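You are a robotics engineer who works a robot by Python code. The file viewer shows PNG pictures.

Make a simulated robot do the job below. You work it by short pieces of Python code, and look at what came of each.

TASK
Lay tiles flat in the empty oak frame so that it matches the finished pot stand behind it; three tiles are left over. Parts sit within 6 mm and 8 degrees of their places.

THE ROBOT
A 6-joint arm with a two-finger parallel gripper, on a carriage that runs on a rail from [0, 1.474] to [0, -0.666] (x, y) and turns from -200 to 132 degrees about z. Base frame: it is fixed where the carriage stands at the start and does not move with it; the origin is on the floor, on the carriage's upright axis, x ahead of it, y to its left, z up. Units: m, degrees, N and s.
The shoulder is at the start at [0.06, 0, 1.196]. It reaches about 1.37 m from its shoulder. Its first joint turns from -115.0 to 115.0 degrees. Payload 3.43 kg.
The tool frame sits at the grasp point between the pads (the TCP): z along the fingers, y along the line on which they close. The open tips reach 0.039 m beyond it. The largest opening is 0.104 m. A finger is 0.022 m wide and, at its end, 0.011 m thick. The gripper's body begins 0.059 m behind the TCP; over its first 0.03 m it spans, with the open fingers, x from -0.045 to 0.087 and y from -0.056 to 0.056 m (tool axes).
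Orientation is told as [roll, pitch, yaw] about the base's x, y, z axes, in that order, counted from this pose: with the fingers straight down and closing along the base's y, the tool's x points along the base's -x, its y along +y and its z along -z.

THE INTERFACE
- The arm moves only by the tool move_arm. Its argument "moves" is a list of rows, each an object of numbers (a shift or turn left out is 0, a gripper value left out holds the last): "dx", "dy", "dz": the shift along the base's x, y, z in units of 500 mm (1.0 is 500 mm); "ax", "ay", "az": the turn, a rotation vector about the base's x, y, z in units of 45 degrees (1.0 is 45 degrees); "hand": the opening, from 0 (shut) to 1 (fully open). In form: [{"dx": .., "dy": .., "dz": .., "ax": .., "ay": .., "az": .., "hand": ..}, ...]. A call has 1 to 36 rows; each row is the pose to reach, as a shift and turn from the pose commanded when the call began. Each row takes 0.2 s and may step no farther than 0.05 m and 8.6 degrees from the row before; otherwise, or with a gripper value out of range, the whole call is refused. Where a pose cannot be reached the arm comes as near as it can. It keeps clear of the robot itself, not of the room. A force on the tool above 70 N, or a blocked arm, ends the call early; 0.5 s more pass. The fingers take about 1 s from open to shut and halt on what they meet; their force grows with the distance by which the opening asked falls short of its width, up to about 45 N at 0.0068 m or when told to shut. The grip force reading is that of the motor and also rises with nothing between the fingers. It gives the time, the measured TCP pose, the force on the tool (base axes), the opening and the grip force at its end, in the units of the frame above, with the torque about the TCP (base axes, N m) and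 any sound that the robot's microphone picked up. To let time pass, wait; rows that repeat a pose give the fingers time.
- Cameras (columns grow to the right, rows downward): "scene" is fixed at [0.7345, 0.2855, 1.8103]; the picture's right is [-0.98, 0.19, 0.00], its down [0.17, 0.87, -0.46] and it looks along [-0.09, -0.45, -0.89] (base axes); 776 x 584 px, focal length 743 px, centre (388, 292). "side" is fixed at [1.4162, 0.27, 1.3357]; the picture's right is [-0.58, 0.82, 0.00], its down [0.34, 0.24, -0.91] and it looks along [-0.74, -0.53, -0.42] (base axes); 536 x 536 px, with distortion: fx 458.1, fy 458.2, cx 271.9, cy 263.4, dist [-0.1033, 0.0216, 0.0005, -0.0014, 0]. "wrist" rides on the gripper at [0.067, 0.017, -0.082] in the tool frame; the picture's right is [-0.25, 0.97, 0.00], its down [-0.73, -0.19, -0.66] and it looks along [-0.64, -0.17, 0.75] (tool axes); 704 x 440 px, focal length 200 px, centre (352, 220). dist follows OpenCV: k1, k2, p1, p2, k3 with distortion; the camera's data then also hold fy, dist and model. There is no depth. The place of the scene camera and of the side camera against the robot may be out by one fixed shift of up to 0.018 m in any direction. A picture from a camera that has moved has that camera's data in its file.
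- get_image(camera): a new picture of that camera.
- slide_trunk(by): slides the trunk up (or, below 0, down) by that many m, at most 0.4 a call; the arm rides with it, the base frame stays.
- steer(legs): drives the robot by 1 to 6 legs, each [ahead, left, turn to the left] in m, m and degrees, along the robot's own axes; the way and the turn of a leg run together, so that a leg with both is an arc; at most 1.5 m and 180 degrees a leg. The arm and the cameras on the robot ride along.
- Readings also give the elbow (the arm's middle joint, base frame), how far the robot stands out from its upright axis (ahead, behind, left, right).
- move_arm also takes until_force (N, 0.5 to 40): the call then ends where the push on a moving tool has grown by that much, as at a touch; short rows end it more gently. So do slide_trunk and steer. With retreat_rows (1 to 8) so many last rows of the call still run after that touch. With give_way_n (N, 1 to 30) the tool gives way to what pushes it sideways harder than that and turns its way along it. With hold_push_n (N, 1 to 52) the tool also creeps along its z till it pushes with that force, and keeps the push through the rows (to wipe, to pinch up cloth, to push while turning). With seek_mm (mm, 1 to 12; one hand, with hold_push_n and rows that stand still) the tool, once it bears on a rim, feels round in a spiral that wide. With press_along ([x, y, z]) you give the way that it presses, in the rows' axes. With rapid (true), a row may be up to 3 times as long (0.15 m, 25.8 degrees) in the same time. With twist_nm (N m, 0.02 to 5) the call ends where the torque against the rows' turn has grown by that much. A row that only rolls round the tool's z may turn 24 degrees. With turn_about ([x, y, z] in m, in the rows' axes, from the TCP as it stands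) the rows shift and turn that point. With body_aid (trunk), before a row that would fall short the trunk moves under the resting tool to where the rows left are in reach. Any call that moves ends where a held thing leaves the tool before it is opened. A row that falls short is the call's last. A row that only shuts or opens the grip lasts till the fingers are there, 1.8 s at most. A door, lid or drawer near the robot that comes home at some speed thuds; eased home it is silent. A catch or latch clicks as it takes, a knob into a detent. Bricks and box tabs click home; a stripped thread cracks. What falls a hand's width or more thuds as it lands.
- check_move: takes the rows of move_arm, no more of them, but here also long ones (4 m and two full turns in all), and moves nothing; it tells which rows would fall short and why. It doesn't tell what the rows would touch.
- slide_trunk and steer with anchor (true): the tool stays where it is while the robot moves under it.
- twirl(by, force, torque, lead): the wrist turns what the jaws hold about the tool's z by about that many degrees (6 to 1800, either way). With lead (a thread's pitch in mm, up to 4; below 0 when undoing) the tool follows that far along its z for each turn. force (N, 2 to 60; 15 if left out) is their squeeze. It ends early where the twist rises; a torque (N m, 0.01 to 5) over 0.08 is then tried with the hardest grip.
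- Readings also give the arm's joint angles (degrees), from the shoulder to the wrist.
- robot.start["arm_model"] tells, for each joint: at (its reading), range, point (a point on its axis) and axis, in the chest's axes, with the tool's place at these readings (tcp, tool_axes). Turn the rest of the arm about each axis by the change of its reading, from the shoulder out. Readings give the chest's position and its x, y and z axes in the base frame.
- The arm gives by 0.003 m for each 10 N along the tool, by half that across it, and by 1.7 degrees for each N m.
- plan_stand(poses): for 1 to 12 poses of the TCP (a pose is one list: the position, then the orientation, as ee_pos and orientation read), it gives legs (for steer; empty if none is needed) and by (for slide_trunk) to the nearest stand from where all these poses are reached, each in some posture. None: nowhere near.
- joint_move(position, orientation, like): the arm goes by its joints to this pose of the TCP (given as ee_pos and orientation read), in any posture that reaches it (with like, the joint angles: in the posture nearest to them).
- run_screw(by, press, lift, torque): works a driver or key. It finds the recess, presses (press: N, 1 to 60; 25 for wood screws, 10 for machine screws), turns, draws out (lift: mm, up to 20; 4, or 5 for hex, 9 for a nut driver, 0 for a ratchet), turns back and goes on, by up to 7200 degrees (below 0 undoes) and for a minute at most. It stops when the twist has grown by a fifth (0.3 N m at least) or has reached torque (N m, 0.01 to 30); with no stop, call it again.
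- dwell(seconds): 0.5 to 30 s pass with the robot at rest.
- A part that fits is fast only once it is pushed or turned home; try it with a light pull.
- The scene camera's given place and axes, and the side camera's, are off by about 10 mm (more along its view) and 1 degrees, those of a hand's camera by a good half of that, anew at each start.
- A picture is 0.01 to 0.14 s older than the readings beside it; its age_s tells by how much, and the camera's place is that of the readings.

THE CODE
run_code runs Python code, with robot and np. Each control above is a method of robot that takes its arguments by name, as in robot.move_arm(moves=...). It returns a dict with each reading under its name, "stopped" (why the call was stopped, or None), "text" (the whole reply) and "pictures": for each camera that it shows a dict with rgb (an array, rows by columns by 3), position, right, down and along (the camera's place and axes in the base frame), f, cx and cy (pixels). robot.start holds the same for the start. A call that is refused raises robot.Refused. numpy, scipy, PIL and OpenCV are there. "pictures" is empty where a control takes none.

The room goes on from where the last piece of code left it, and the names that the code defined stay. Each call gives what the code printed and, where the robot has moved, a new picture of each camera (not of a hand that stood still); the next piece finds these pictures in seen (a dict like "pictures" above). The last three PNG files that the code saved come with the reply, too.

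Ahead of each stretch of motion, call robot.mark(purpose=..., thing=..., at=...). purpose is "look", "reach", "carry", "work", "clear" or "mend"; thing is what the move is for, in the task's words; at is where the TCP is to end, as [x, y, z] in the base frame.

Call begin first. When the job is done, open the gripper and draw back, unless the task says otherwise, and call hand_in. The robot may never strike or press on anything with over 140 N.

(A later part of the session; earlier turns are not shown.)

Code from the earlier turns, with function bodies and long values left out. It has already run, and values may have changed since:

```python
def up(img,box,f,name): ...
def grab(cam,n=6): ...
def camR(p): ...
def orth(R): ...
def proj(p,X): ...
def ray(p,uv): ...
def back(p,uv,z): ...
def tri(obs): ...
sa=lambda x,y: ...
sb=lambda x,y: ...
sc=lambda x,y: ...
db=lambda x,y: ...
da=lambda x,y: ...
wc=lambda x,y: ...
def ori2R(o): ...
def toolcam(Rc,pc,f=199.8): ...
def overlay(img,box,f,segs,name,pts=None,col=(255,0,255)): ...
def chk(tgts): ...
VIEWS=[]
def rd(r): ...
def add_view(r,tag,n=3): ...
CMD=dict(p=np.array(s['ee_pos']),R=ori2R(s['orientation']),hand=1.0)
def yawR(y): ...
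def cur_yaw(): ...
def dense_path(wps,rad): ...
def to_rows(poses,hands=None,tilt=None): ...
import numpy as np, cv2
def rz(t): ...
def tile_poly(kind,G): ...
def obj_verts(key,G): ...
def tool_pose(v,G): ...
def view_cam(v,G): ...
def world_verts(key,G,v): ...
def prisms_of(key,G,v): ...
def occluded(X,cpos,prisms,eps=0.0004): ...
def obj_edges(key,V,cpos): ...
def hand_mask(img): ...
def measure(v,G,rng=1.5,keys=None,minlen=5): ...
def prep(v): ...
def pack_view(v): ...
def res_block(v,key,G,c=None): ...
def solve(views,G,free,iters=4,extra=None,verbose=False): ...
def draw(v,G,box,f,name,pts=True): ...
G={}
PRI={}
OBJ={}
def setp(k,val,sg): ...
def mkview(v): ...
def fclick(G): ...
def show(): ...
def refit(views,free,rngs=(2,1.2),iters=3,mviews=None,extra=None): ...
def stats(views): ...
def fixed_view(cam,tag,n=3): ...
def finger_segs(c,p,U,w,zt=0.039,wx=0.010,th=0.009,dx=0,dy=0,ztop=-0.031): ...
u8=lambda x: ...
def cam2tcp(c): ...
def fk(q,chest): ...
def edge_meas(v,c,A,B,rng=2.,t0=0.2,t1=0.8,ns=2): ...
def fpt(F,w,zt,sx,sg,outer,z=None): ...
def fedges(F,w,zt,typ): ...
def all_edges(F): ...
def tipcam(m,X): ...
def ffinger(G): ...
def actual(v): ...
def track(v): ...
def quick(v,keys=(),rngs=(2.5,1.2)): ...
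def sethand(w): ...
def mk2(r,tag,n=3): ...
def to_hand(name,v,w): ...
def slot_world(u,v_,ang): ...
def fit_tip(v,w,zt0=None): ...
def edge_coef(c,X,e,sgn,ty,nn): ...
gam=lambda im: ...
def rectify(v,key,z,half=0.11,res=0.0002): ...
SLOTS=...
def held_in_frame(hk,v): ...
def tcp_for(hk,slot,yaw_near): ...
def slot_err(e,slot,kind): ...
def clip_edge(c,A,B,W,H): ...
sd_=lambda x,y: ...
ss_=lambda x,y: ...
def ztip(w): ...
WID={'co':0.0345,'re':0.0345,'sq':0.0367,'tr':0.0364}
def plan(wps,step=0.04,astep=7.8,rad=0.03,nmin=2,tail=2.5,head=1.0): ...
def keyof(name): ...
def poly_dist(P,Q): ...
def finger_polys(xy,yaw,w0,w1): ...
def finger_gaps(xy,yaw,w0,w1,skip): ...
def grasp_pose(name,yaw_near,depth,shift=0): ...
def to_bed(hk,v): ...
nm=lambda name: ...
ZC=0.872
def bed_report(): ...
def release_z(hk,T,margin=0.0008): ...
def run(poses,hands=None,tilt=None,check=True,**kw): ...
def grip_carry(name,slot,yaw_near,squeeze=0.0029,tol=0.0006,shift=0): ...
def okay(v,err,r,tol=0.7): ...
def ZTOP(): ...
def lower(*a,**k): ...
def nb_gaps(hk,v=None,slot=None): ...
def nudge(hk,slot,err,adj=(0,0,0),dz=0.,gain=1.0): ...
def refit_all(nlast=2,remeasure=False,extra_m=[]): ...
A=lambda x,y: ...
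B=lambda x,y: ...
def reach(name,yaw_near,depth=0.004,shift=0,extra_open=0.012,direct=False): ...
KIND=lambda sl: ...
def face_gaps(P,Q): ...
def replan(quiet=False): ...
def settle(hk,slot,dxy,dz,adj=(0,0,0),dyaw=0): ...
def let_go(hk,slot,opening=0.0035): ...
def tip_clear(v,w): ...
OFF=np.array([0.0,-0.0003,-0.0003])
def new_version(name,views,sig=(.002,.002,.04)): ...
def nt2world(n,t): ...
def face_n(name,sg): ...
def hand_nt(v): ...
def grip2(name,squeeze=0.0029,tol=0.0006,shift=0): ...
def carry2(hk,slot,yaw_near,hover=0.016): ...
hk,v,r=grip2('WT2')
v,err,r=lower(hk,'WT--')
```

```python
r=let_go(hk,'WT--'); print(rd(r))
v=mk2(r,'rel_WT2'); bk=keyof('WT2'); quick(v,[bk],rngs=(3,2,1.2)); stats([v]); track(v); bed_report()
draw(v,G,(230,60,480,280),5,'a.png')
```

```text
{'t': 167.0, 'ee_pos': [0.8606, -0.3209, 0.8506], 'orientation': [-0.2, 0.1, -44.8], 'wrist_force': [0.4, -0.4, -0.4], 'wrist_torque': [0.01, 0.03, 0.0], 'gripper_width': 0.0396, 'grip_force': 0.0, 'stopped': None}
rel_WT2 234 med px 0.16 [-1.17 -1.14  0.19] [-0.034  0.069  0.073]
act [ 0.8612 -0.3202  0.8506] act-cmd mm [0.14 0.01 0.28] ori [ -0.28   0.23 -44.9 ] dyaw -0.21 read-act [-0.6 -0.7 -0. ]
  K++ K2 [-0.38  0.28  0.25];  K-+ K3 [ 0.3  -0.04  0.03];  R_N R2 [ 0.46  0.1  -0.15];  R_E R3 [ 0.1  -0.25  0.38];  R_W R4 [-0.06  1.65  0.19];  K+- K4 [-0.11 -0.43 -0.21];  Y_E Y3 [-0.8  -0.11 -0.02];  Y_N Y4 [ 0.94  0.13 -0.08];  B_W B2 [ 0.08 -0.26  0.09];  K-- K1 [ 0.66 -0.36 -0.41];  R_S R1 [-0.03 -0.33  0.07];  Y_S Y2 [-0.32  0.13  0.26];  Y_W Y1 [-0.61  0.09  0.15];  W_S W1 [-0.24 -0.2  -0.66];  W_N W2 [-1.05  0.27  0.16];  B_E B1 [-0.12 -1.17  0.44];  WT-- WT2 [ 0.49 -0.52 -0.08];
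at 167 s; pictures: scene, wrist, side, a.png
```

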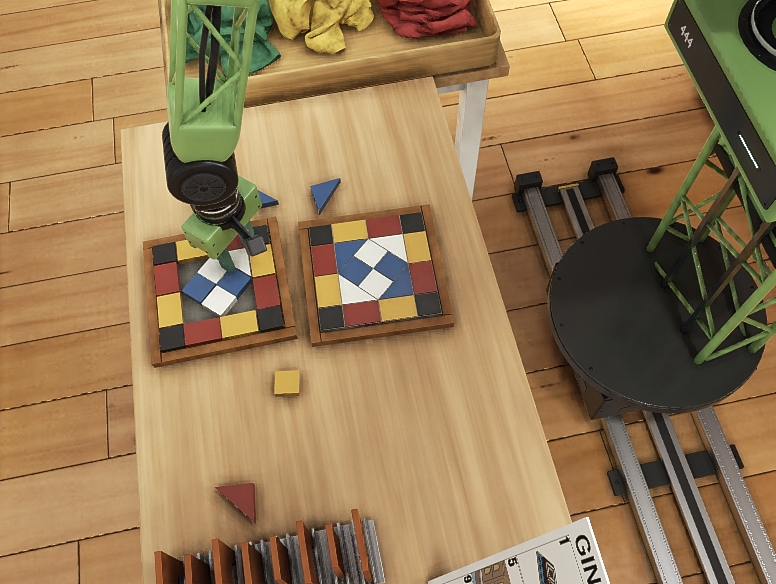

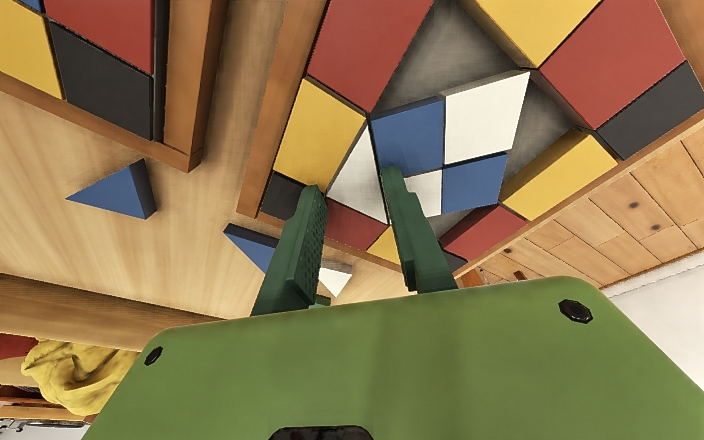

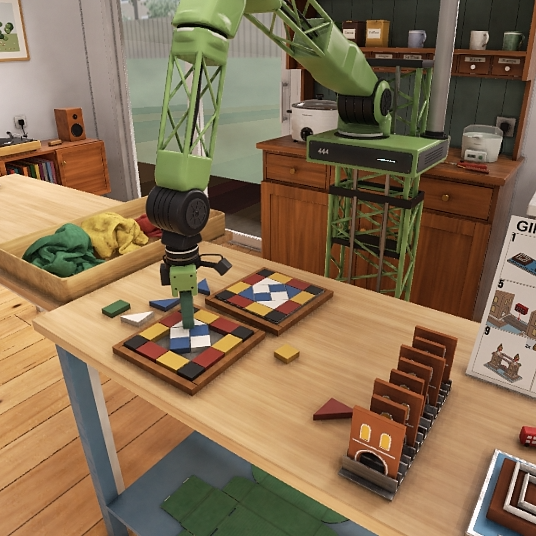

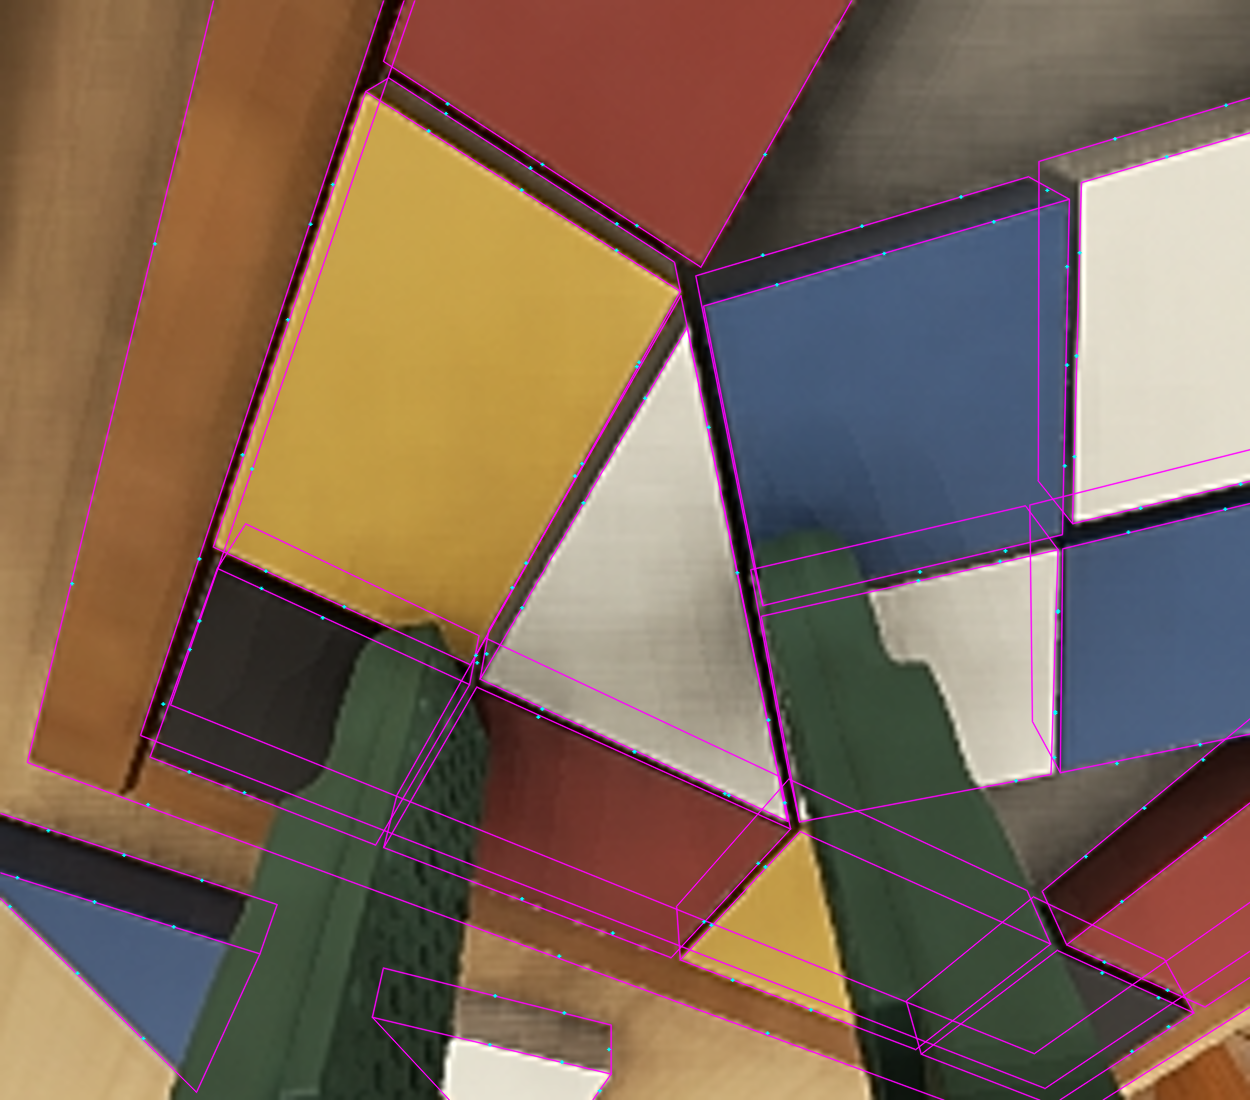

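```python
v=reach('WT1',-37,depth=0.003)
draw(v,G,(230,60,480,280),5,'a.png')
```

```text
grasp [  0.9058  -0.4308   0.8352 -37.0242] finger gaps [('frame', 11.6)]
8 rows {'t': 169.1, 'ee_pos': [0.908, -0.4309, 0.8363], 'orientation': [-0.2, 0.3, -37.3], 'wrist_force': [0.4, -0.8, 0.1], 'wrist_torque': [0.0, 0.02, 0.04], 'gripper_width': 0.0491, 'grip_force': 0.1, 'stopped': None}
at_WT1 89 med px 0.21 [ 0.67 -0.83  0.21] [-0.027  0.068  0.067]
act [ 0.9071 -0.4304  0.8366] act-cmd mm [1.28 0.07 1.1 ] ori [ -0.23   0.32 -37.25] dyaw -0.23 read-act [ 0.9 -0.5 -0.3]
tile in hand frame [ -0.66  -0.97 -24.87] depth when shut 1.6
at 169 s; pictures: scene, wrist, side, a.png
```

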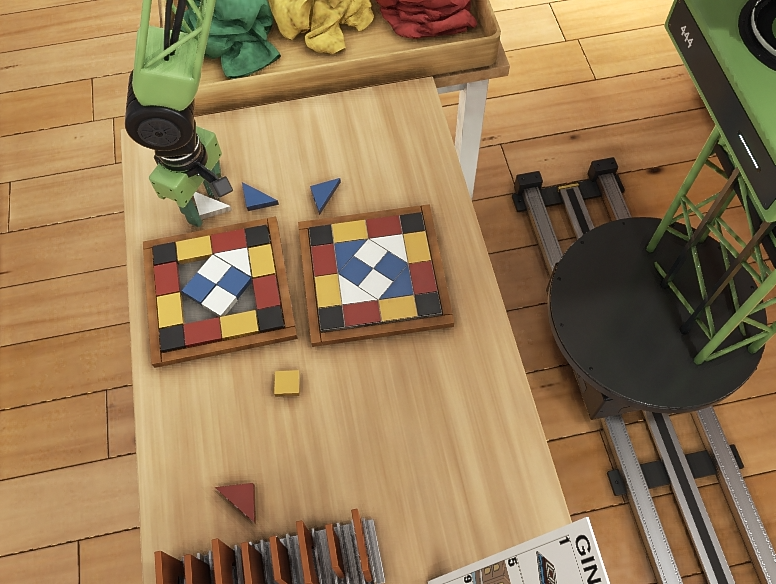

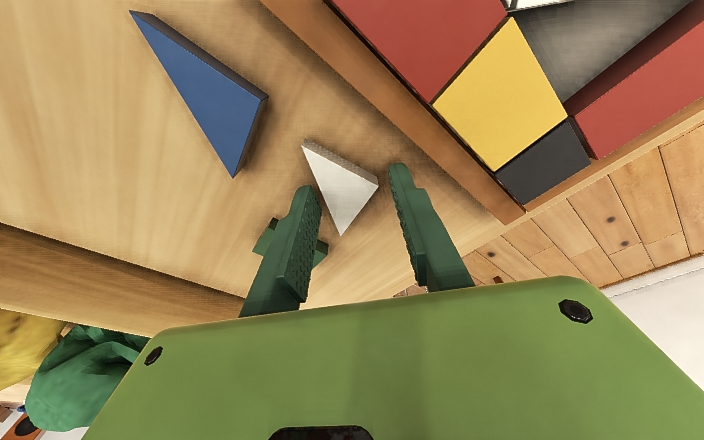

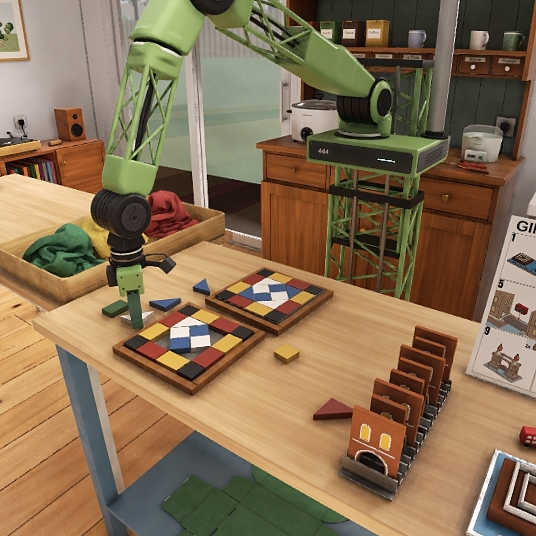

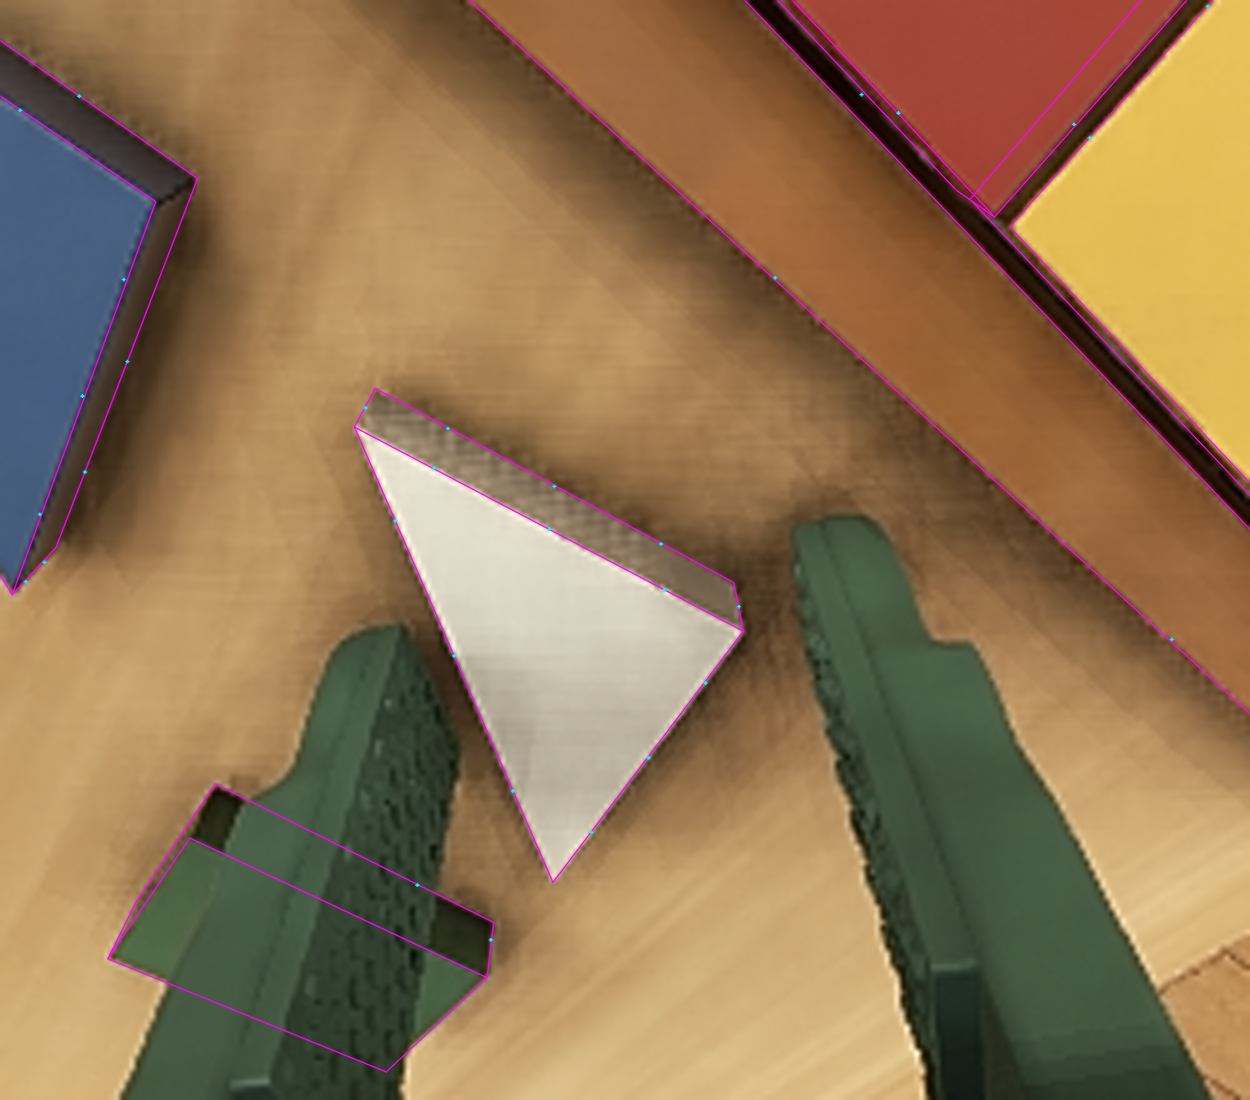

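```python
hk,v,r=grip2('WT1')
dep=G[hk][3]+ztip(WID['tr'])
assert abs(r['gripper_width']-WID['tr'])<0.002 and r['grip_force']>8 and dep>0.0022
v=carry2(hk,'WT++',-45); replan()
print(nb_gaps(hk,v), nb_gaps(hk,slot=SLOTS['WT++']))
draw(v,G,(230,60,480,280),5,'a.png')
```

```text
correction [-1.28 -0.37 -1.4 ]
grip 0.0369 16.3 [0.4, 0.8, 0.3]
grip_WT1 86 med px 0.19 [ 0.14 -0.23 -0.02] [-0.019 -0.018  0.104]
act [ 0.9054 -0.4301  0.8343] act-cmd mm [0.88 0.8  0.17] ori [ -0.27   0.28 -37.27] dyaw -0.24 read-act [-0.3  0.2  1.1]
in hand [  0.41   0.06 -22.48] [ 0.11 -0.13 -0.46] depth 3.99
11 rows {'t': 172.4, 'ee_pos': [0.9414, -0.2383, 0.859], 'orientation': [-0.1, 0.2, -44.8], 'wrist_force': [-0.5, 0.2, -0.1], 'wrist_torque': [0.02, -0.01, 0.02], 'gripper_width': 0.0369, 'grip_force': 16.1, 'stopped': None}
hov_WT1 246 med px 0.15 [-0.63  0.3  -1.07] [-0.008  0.025 -0.014]
act [ 0.9407 -0.2378  0.8592] act-cmd mm [ 0.4  -0.58 -1.36] ori [ -0.16   0.24 -44.83] dyaw 0.06 read-act [ 0.7 -0.5 -0.2]
in hand [  0.28   0.08 -22.38] [ 0.12 -0.15 -0.55] depth 4.08 err [ 0.21 -0.17  0.11 15.09]
  K++ K2 [-0.39  0.27  0.26];  K-+ K3 [ 0.3  -0.07  0.06];  R_N R2 [ 0.45  0.1  -0.15];  R_E R3 [ 0.1  -0.26  0.35];  R_W R4 [-0.06  1.63  0.17];  K+- K4 [-0.14 -0.49 -0.13];  Y_E Y3 [-0.78 -0.11 -0.02];  Y_N Y4 [ 0.94  0.12 -0.11];  B_W B2 [ 0.08 -0.27  0.08];  K-- K1 [ 0.65 -0.36 -0.44];  R_S R1 [-0.07 -0.36  0.1 ];  Y_S Y2 [-0.29  0.12  0.17];  Y_W Y1 [-0.62  0.1   0.15];  W_S W1 [-0.19 -0.13 -0.7 ];  W_N W2 [-1.06  0.24  0.12];  B_E B1 [-0.12 -1.21  0.32];  WT-- WT2 [ 0.46 -0.53 -0.08];
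BT+- [ 0.32 -0.03  0.17] gap 1.54; BT-+ [-0.43  0.28  0.37] gap 1.33; WT++ [-0.9  -0.13 -0.25] gap 1.82; 
{'W2': 1.79, 'B1': 2.42, 'K2': 2.4, 'R2': 2.23, 'Y3': 1.7, 'Y4': 2.15, 'R3': 3.05} {'W2': 1.82, 'B1': 2.37, 'K2': 2.35, 'R2': 1.93, 'Y3': 1.88, 'Y4': 1.83, 'R3': 3.27}
at 172 s; pictures: scene, wrist, side, a.png
```

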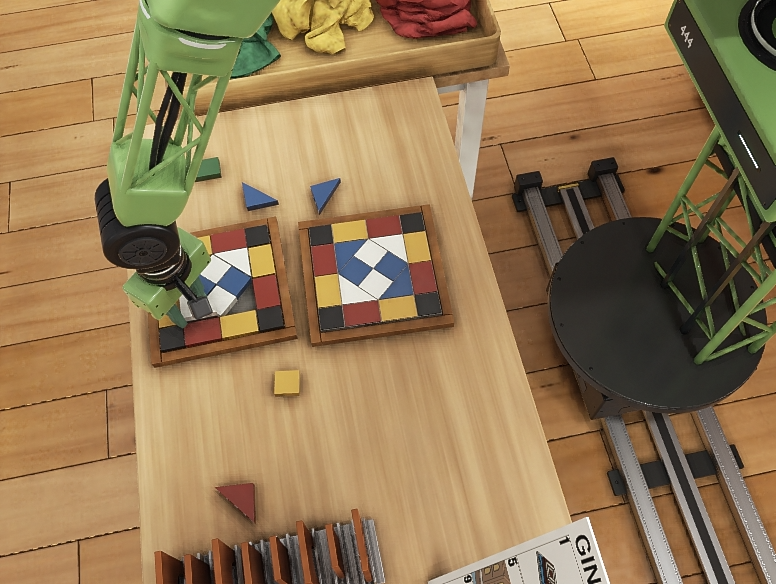

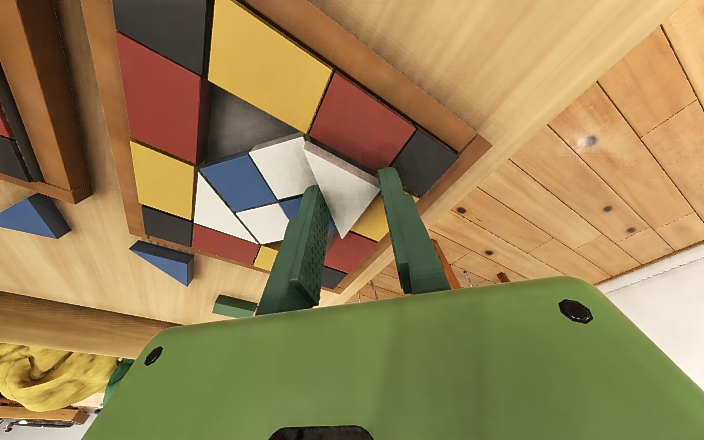

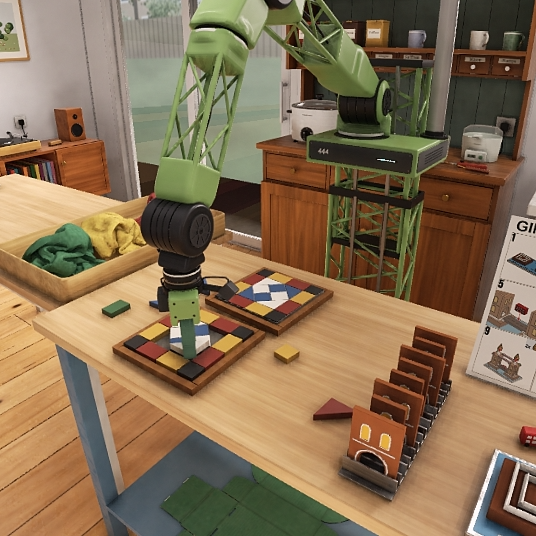

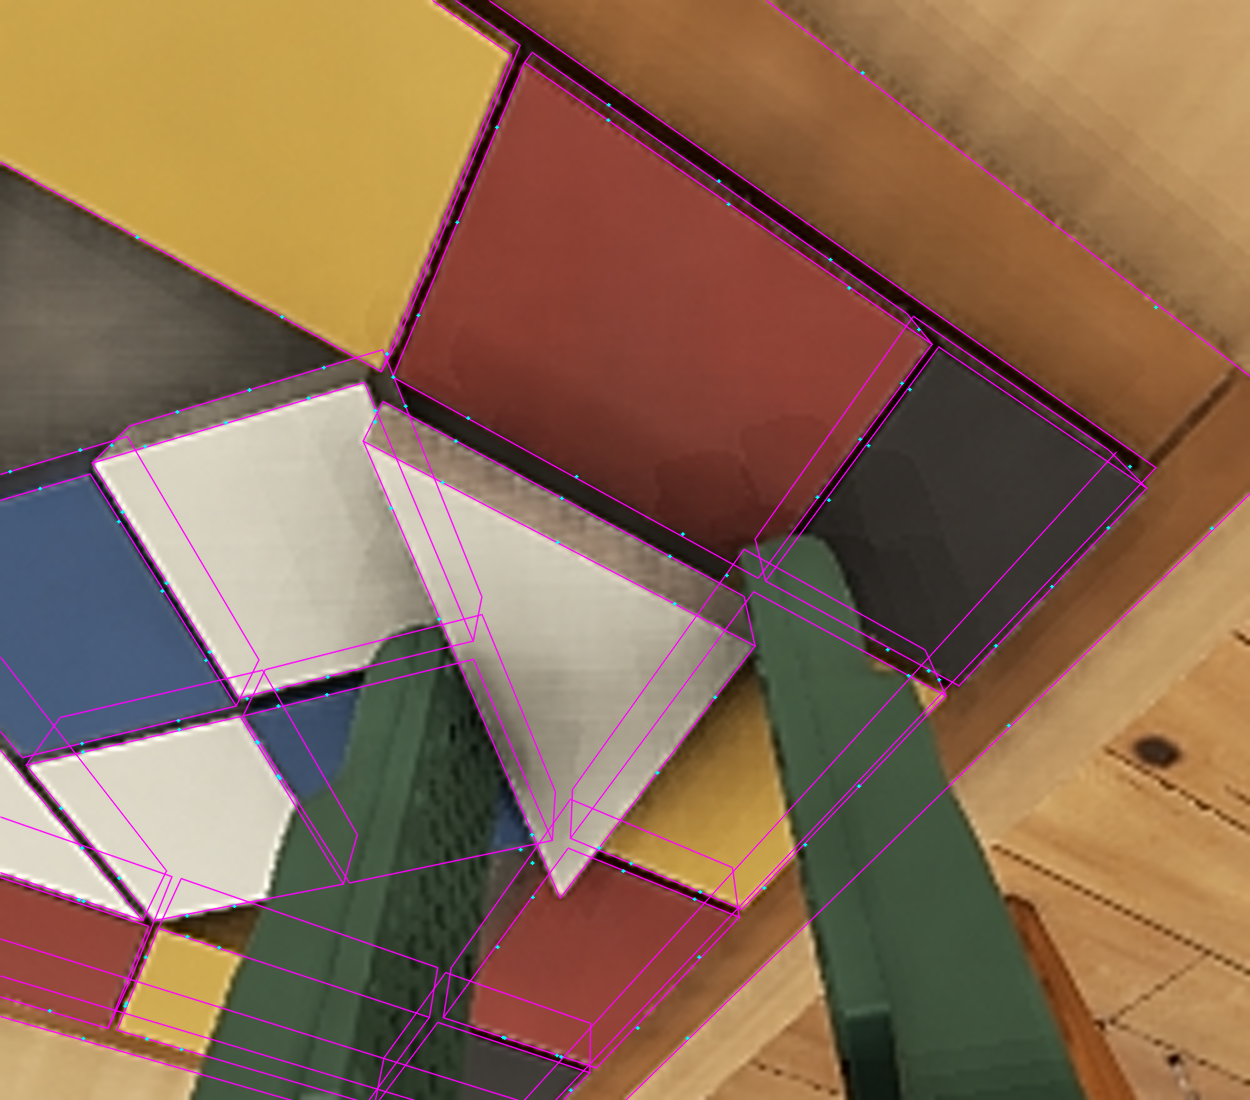

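```python
def finish_tri(hk,slot,v,err,r):
    w=WID['tr']; tc=tip_clear(v,w); gp=nb_gaps(hk,v); print('tip clear',tc,gp)
    if (not r['stopped']) and tc>=2.6 and err[3]<8.6 and min(gp.values())>0.5 and abs(r['wrist_force'][2])<2:
        name=OBJ[hk]['name']
        r=let_go(hk,slot,opening=max(0.0035,r['gripper_width']+0.0035-w)); print('released',rd(r))
        v=mk2(r,'rel_'+name); quick(v,[keyof(name)],rngs=(3,2,1.2)); stats([v]); track(v); bed_report()
    draw(v,G,(230,60,480,280),5,'a.png'); return v
v,err,r=lower(hk,'WT++',zlag=0.0001)
v=finish_tri(hk,'WT++',v,err,r)
```

```text
release over bed by 6.62 [('W2b54', -10.3), ('B1b56', -9.3), ('K2b26', -10.0), ('R2b30', -9.3), ('Y3b38', -7.9)]
5 rows {'t': 173.8, 'ee_pos': [0.9408, -0.2375, 0.8494], 'orientation': [-0.1, 0.2, -44.8], 'wrist_force': [0.6, 0.4, -0.7], 'wrist_torque': [0.03, 0.01, 0.0], 'gripper_width': 0.0369, 'grip_force': 16.2, 'stopped': None}
in_WT1 244 med px 0.16 [-0.17 -0.39 -0.65] [0.003 0.033 0.031]
act [ 0.941  -0.2376  0.8498] act-cmd mm [ 0.82 -0.13 -0.88] ori [ -0.17   0.22 -44.82] dyaw 0.11 read-act [-0.2  0.1 -0.4]
err [ 0.46 -0.01  0.13  5.64]
tip clear 1.56 {'W2': 2.07, 'B1': 2.7, 'K2': 2.26, 'R2': 2.1, 'Y3': 1.44, 'Y4': 2.02, 'R3': 3.18}
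at 174 s; pictures: scene, wrist, side, a.png
```

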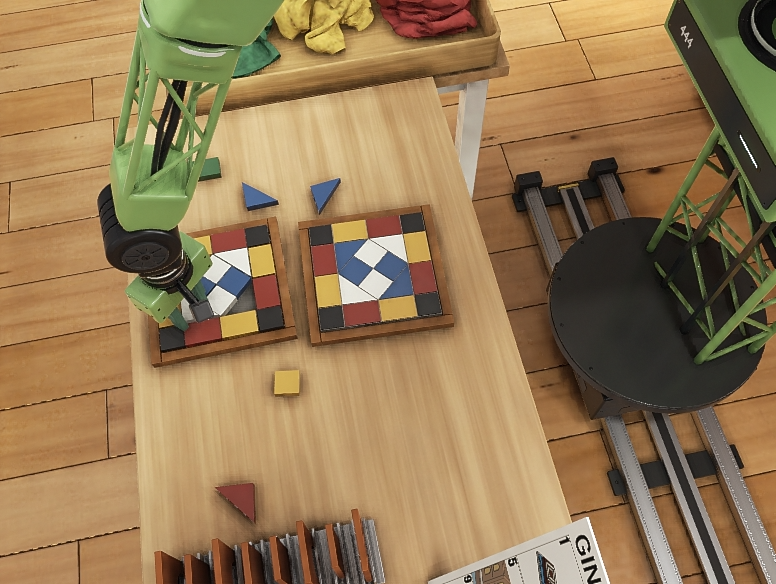

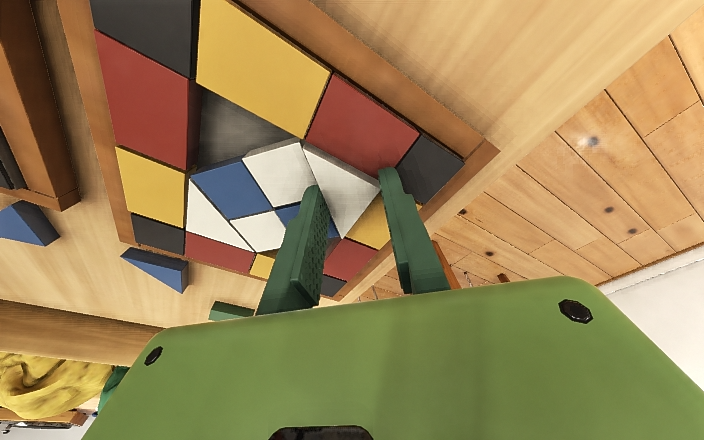

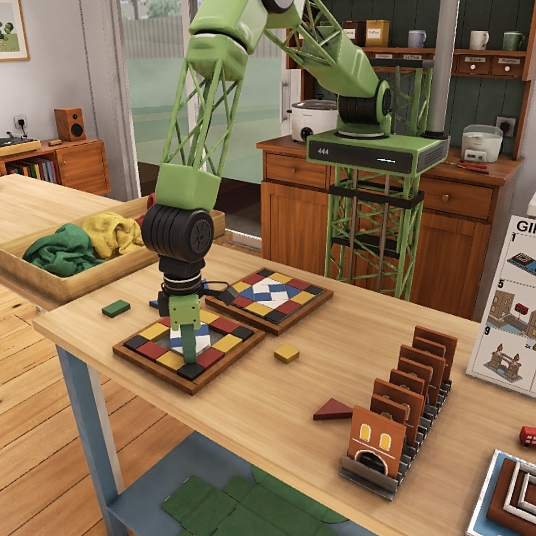

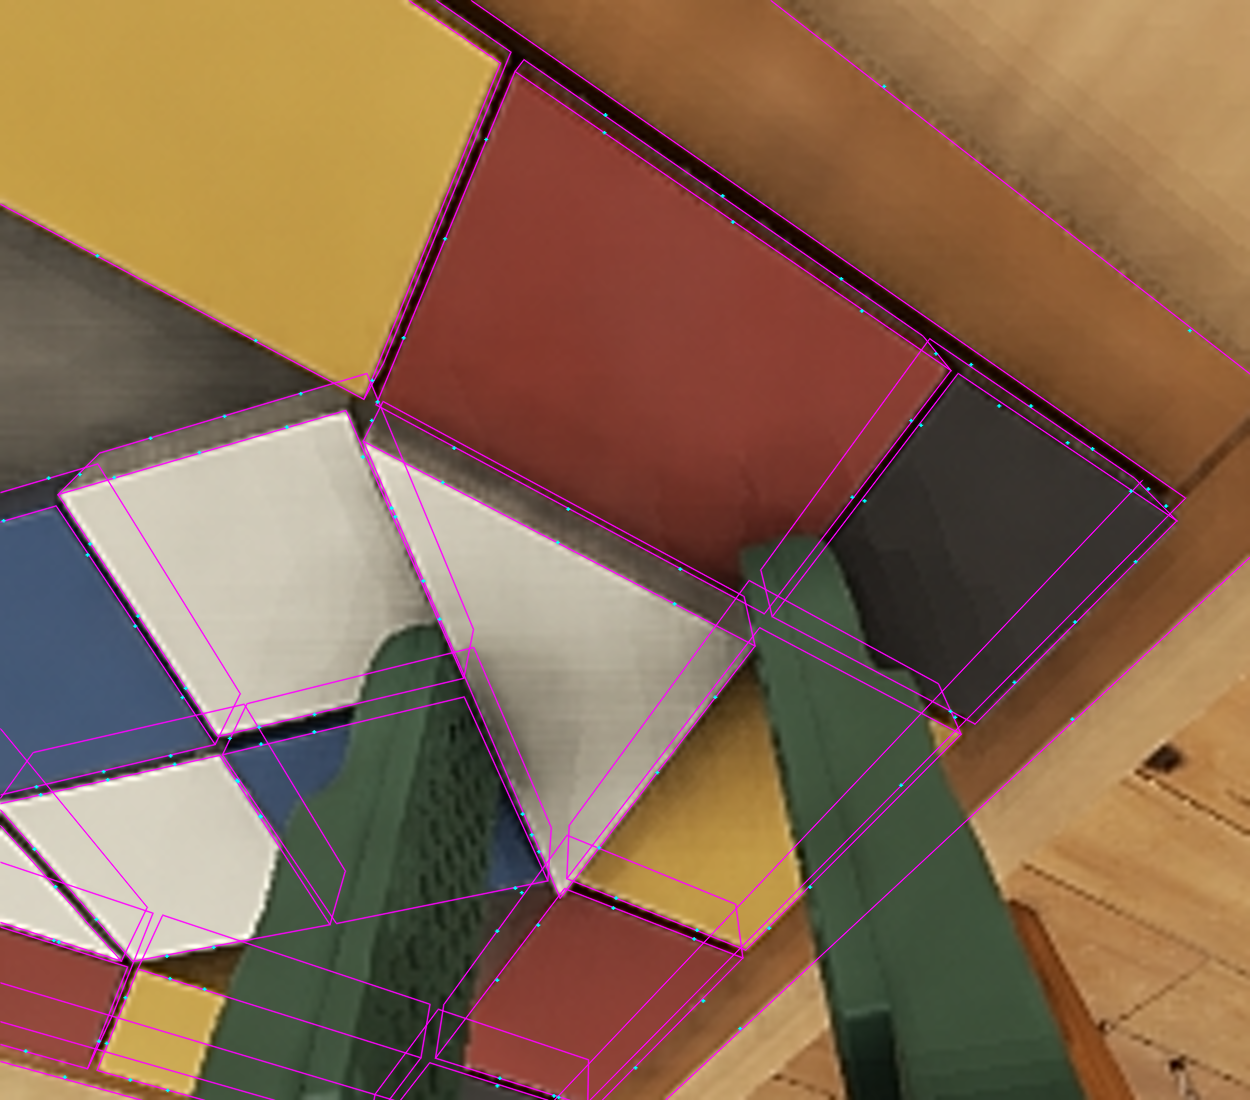

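```python
v,err,r=nudge(hk,'WT++',np.zeros(4),dz=0.0021)
v=finish_tri(hk,'WT++',v,err,r)
```

```text
{'t': 174.3, 'ee_pos': [0.9409, -0.238, 0.8514], 'orientation': [-0.1, 0.2, -44.8], 'wrist_force': [-0.6, 0.0, 0.2], 'wrist_torque': [-0.01, 0.0, -0.01], 'gripper_width': 0.0369, 'grip_force': 15.6, 'stopped': None}
act [ 0.941  -0.2376  0.8515] act-cmd mm [ 0.85 -0.06 -1.29] ori [ -0.14   0.21 -44.8 ] dyaw 0.13 read-act [-0.1 -0.4 -0.1]
err [0.5  0.06 0.15 7.34]
tip clear 3.25 {'W2': 2.15, 'B1': 2.79, 'K2': 2.18, 'R2': 2.02, 'Y3': 1.41, 'Y4': 1.96, 'R3': 3.26}
released {'t': 174.9, 'ee_pos': [0.9409, -0.238, 0.8513], 'orientation': [0.0, 0.3, -45.1], 'wrist_force': [0.0, -0.5, -0.2], 'wrist_torque': [0.01, -0.02, 0.03], 'gripper_width': 0.041, 'grip_force': 0.0, 'stopped': None}
rel_WT1 248 med px 0.17 [-0.55  0.04 -0.7 ] [-0.05   0.078 -0.024]
act [ 0.941  -0.2376  0.8517] act-cmd mm [ 0.88 -0.11 -1.06] ori [ -0.16   0.23 -45.2 ] dyaw -0.27 read-act [-0.1 -0.4 -0.4]
  K++ K2 [-0.39  0.27  0.26];  K-+ K3 [ 0.3  -0.07  0.06];  R_N R2 [ 0.45  0.1  -0.15];  R_E R3 [ 0.1  -0.26  0.35];  R_W R4 [-0.06  1.63  0.17];  K+- K4 [-0.14 -0.49 -0.13];  Y_E Y3 [-0.78 -0.11 -0.02];  Y_N Y4 [ 0.94  0.12 -0.11];  B_W B2 [ 0.08 -0.27  0.08];  K-- K1 [ 0.65 -0.36 -0.44];  R_S R1 [-0.07 -0.36  0.1 ];  Y_S Y2 [-0.29  0.12  0.17];  Y_W Y1 [-0.62  0.1   0.15];  W_S W1 [-0.19 -0.13 -0.7 ];  W_N W2 [-1.06  0.24  0.12];  B_E B1 [-0.12 -1.21  0.32];  WT-- WT2 [ 0.46 -0.53 -0.08];  WT++ WT1 [ 0.77  0.45 -0.85];
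at 175 s; pictures: scene, wrist, side, a.png
```

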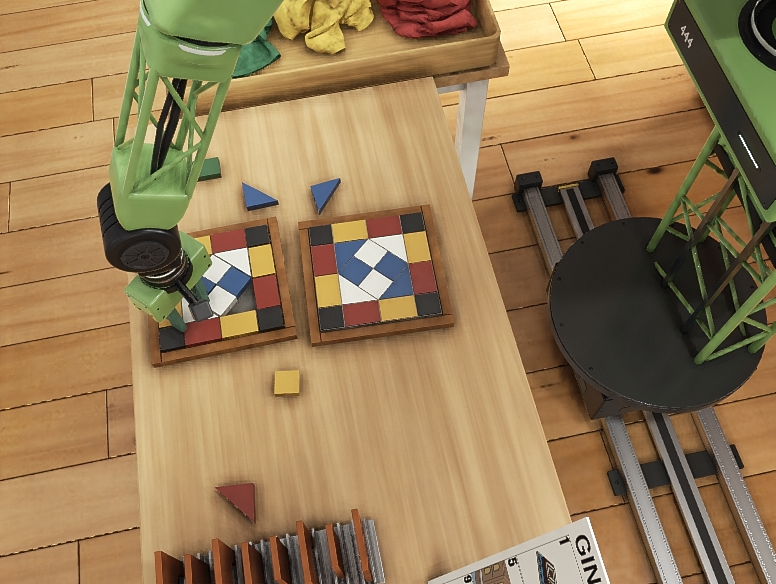

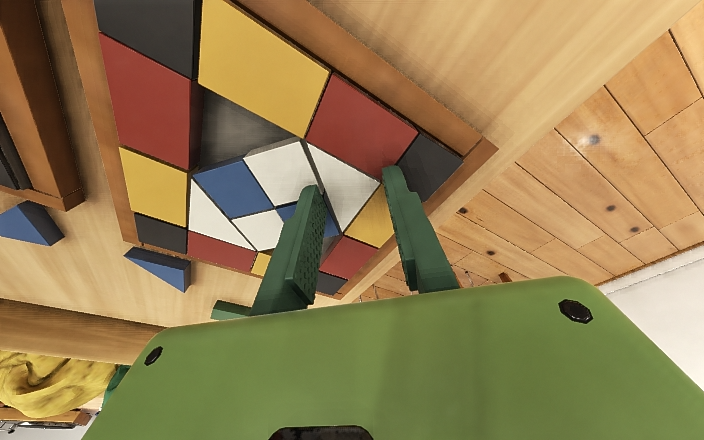

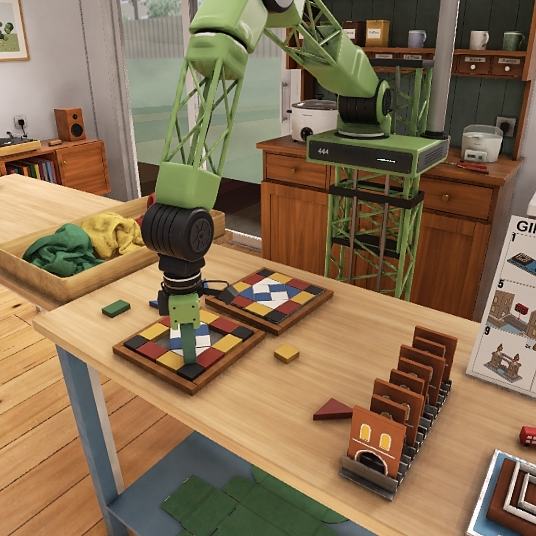

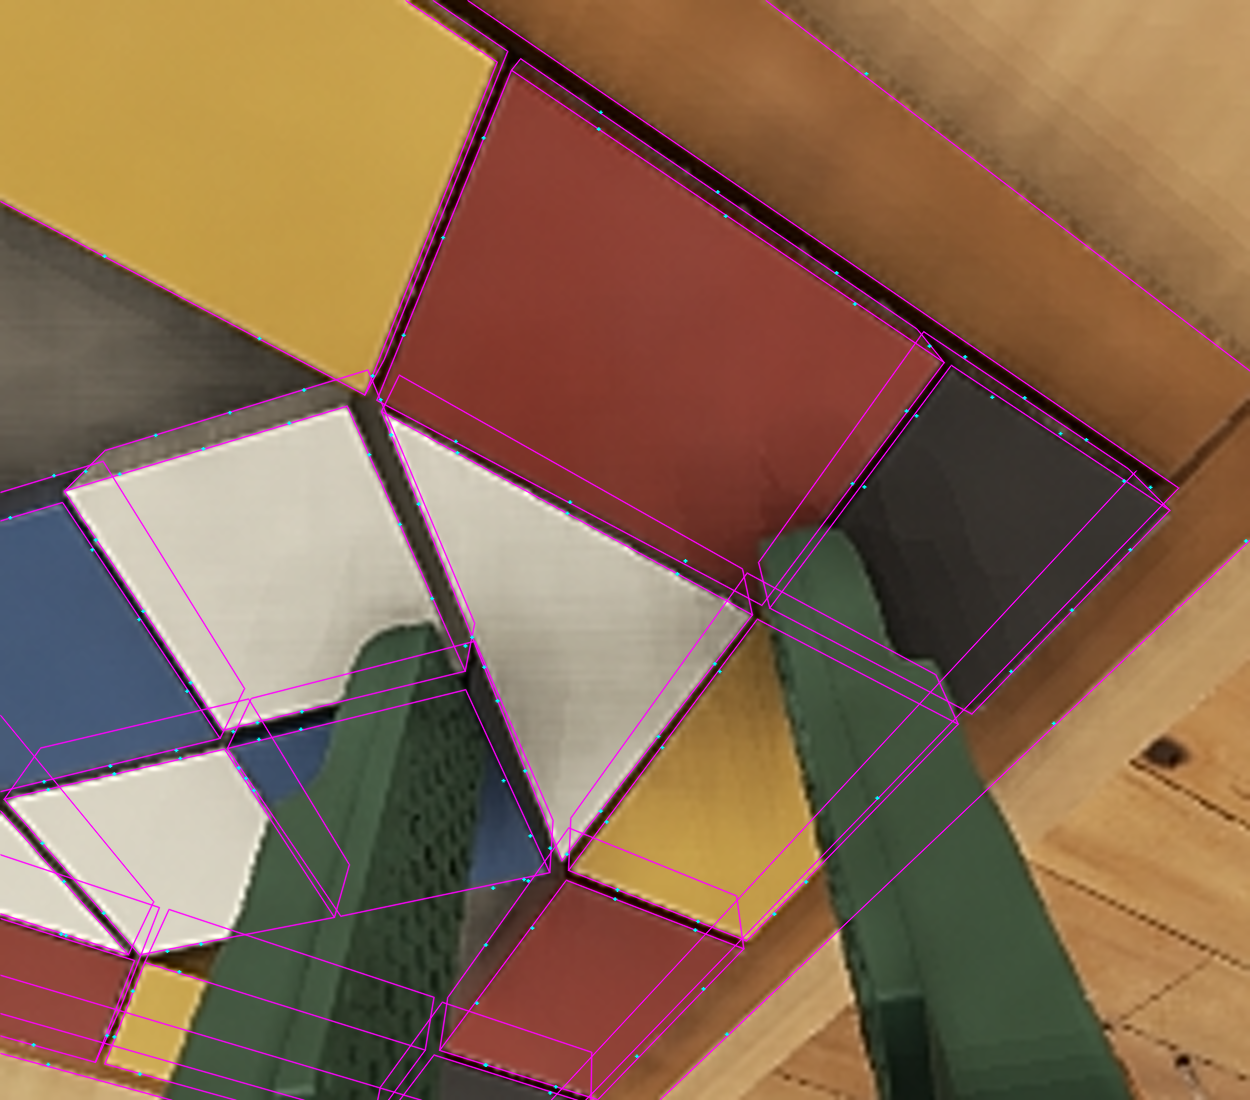

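```python
v=reach('BT1',-43,depth=0.003)
draw(v,G,(230,60,480,280),5,'a.png')
```

```text
grasp [  0.8283  -0.4293   0.8352 -42.7734] finger gaps [('frame', 10.9)]
10 rows {'t': 177.2, 'ee_pos': [0.8297, -0.4291, 0.836], 'orientation': [0.0, 0.0, -43.1], 'wrist_force': [-0.4, -0.6, -0.6], 'wrist_torque': [0.01, 0.0, -0.02], 'gripper_width': 0.0487, 'grip_force': 0.0, 'stopped': None}
at_BT1 137 med px 0.22 [0.94 0.07 0.64] [-0.017 -0.077 -0.059]
act [ 0.829  -0.4279  0.8359] act-cmd mm [0.65 1.1  0.43] ori [-2.0e-01  2.0e-02 -4.3e+01] dyaw -0.23 read-act [ 0.7 -1.2  0.1]
tile in hand frame [  0.49  -1.38 -24.2 ] depth when shut 2.27
at 177 s; pictures: scene, wrist, side, a.png
```

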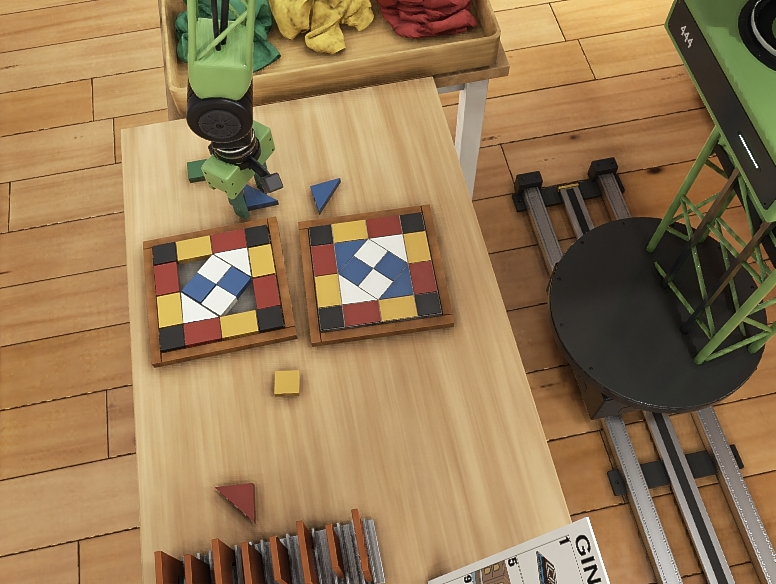

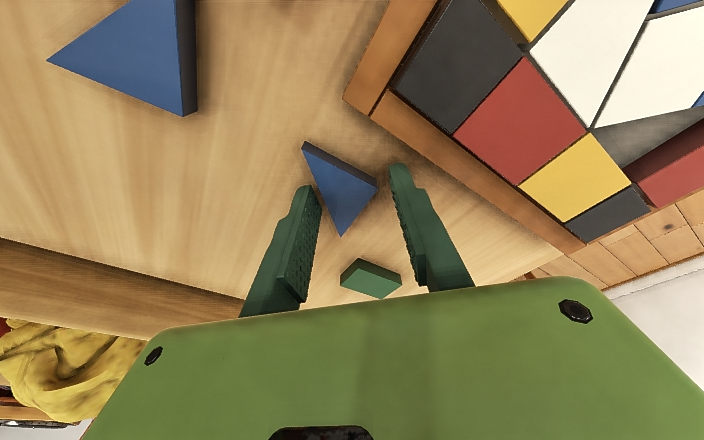

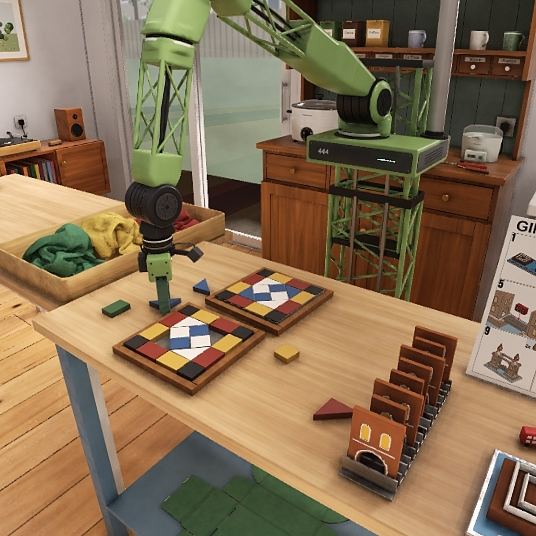

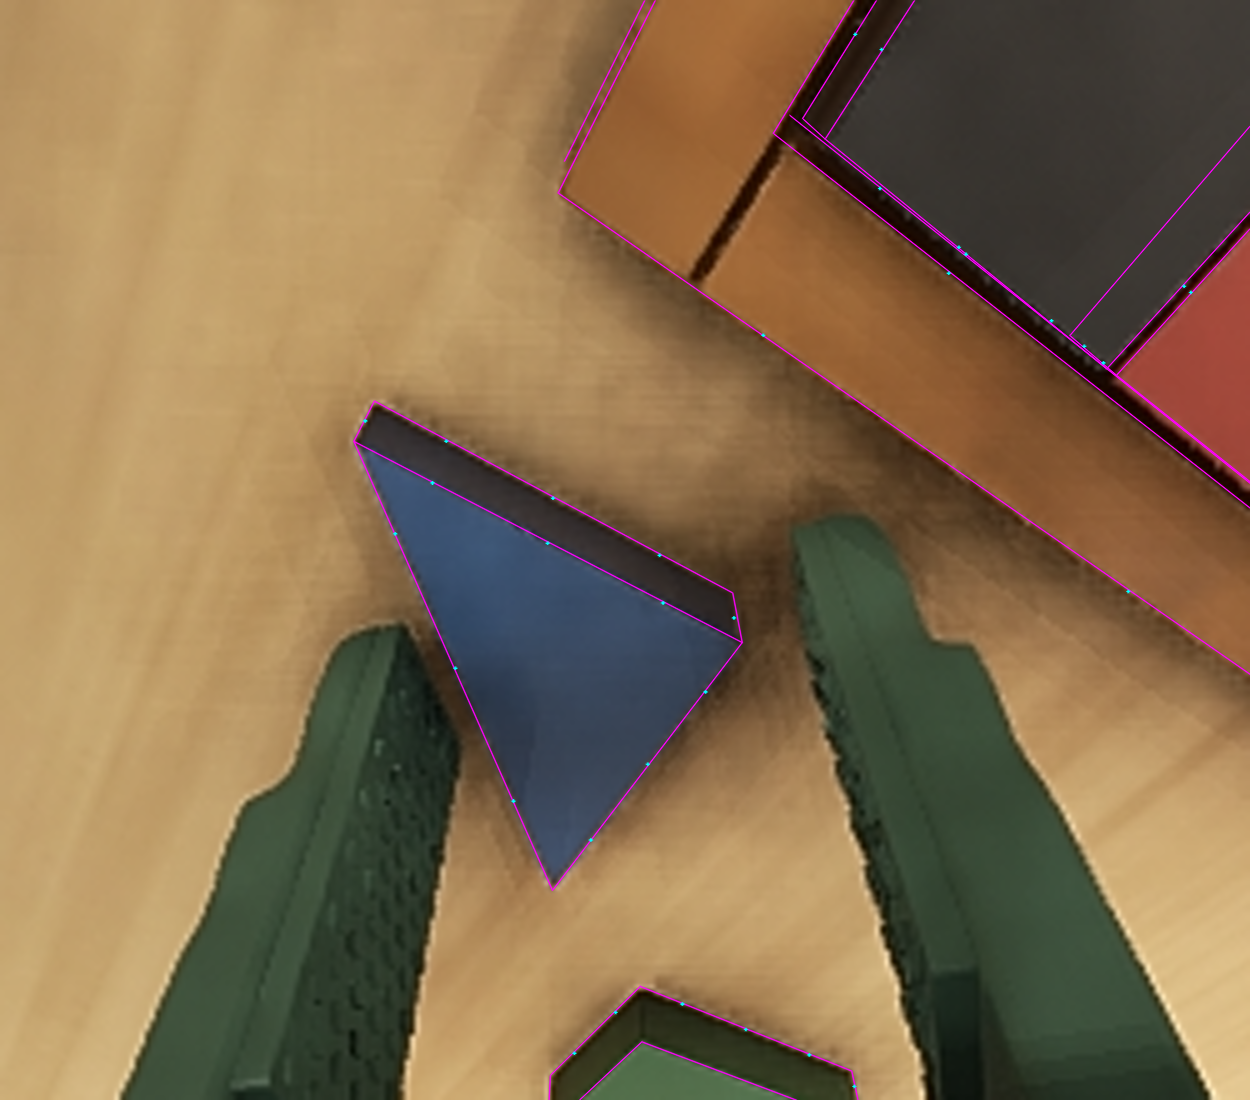

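```python
hk,v,r=grip2('BT1')
dep=G[hk][3]+ztip(WID['tr'])
assert abs(r['gripper_width']-WID['tr'])<0.002 and r['grip_force']>8 and dep>0.0022
v=carry2(hk,'BT-+',45,hover=0.017); replan()
print(nb_gaps(hk,v), nb_gaps(hk,slot=SLOTS['BT-+']))
draw(v,G,(230,60,480,280),5,'a.png')
```

```text
correction [-0.65 -1.4  -0.73]
grip 0.0368 13.0 [-0.8, 0.3, -0.5]
grip_BT1 141 med px 0.19 [-0.12 -0.57  0.36] [-0.024 -0.007 -0.045]
act [ 0.8287 -0.4293  0.8359] act-cmd mm [0.96 1.07 1.16] ori [-2.7e-01  1.0e-02 -4.3e+01] dyaw -0.23 read-act [-0.7 -0.8  0.7]
in hand [ -0.16   0.04 -23.89] [0.07 0.1  0.21] depth 2.58
16 rows {'t': 181.5, 'ee_pos': [0.8591, -0.2358, 0.8622], 'orientation': [0.1, 0.3, 45.4], 'wrist_force': [0.7, 0.9, -0.2], 'wrist_torque': [0.02, 0.02, 0.0], 'gripper_width': 0.0368, 'grip_force': 13.1, 'stopped': None}
hov_BT1 233 med px 0.15 [ 0.67 -1.09  1.76] [-0.042  0.059  0.021]
act [ 0.859  -0.2358  0.8629] act-cmd mm [-1.05  1.72 -0.04] ori [-0.1   0.42 45.41] dyaw -0.34 read-act [ 0.1  0.  -0.7]
in hand [-3.000e-01  1.000e-02 -2.394e+01] [0.16 0.01 0.02] depth 2.52 err [-1.19  1.77 -0.22 17.2 ]
  K++ K2 [-0.38  0.27  0.27];  K-+ K3 [ 0.3  -0.12  0.15];  R_N R2 [ 0.44  0.1  -0.16];  R_E R3 [ 0.11 -0.26  0.32];  R_W R4 [-0.06  1.61  0.16];  K+- K4 [-0.14 -0.5  -0.13];  Y_E Y3 [-0.76 -0.11 -0.  ];  Y_N Y4 [ 0.95  0.13 -0.12];  B_W B2 [ 0.08 -0.28  0.11];  K-- K1 [ 0.65 -0.34 -0.4 ];  R_S R1 [-0.12 -0.38  0.07];  Y_S Y2 [-0.3   0.09  0.15];  Y_W Y1 [-0.63  0.1   0.16];  W_S W1 [-0.13 -0.11 -0.45];  W_N W2 [-1.07  0.22  0.16];  B_E B1 [-0.14 -1.25  0.4 ];  WT-- WT2 [ 0.46 -0.63 -0.11];  WT++ WT1 [ 0.77  0.45 -0.92];
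BT+- [ 0.33 -0.05  0.17] gap 1.56; BT-+ [-0.42  0.29  0.38] gap 1.34; 
{'W2': 3.4, 'K3': -0.21, 'Y4': -0.18, 'R4': 0.22} {'Y1': 2.62, 'W2': 1.34, 'WT1': 3.92, 'WT2': 3.93, 'R2': 3.97, 'K3': 1.53, 'Y4': 1.34, 'B2': 2.32, 'R4': 1.42}
at 182 s; pictures: scene, wrist, side, a.png
```

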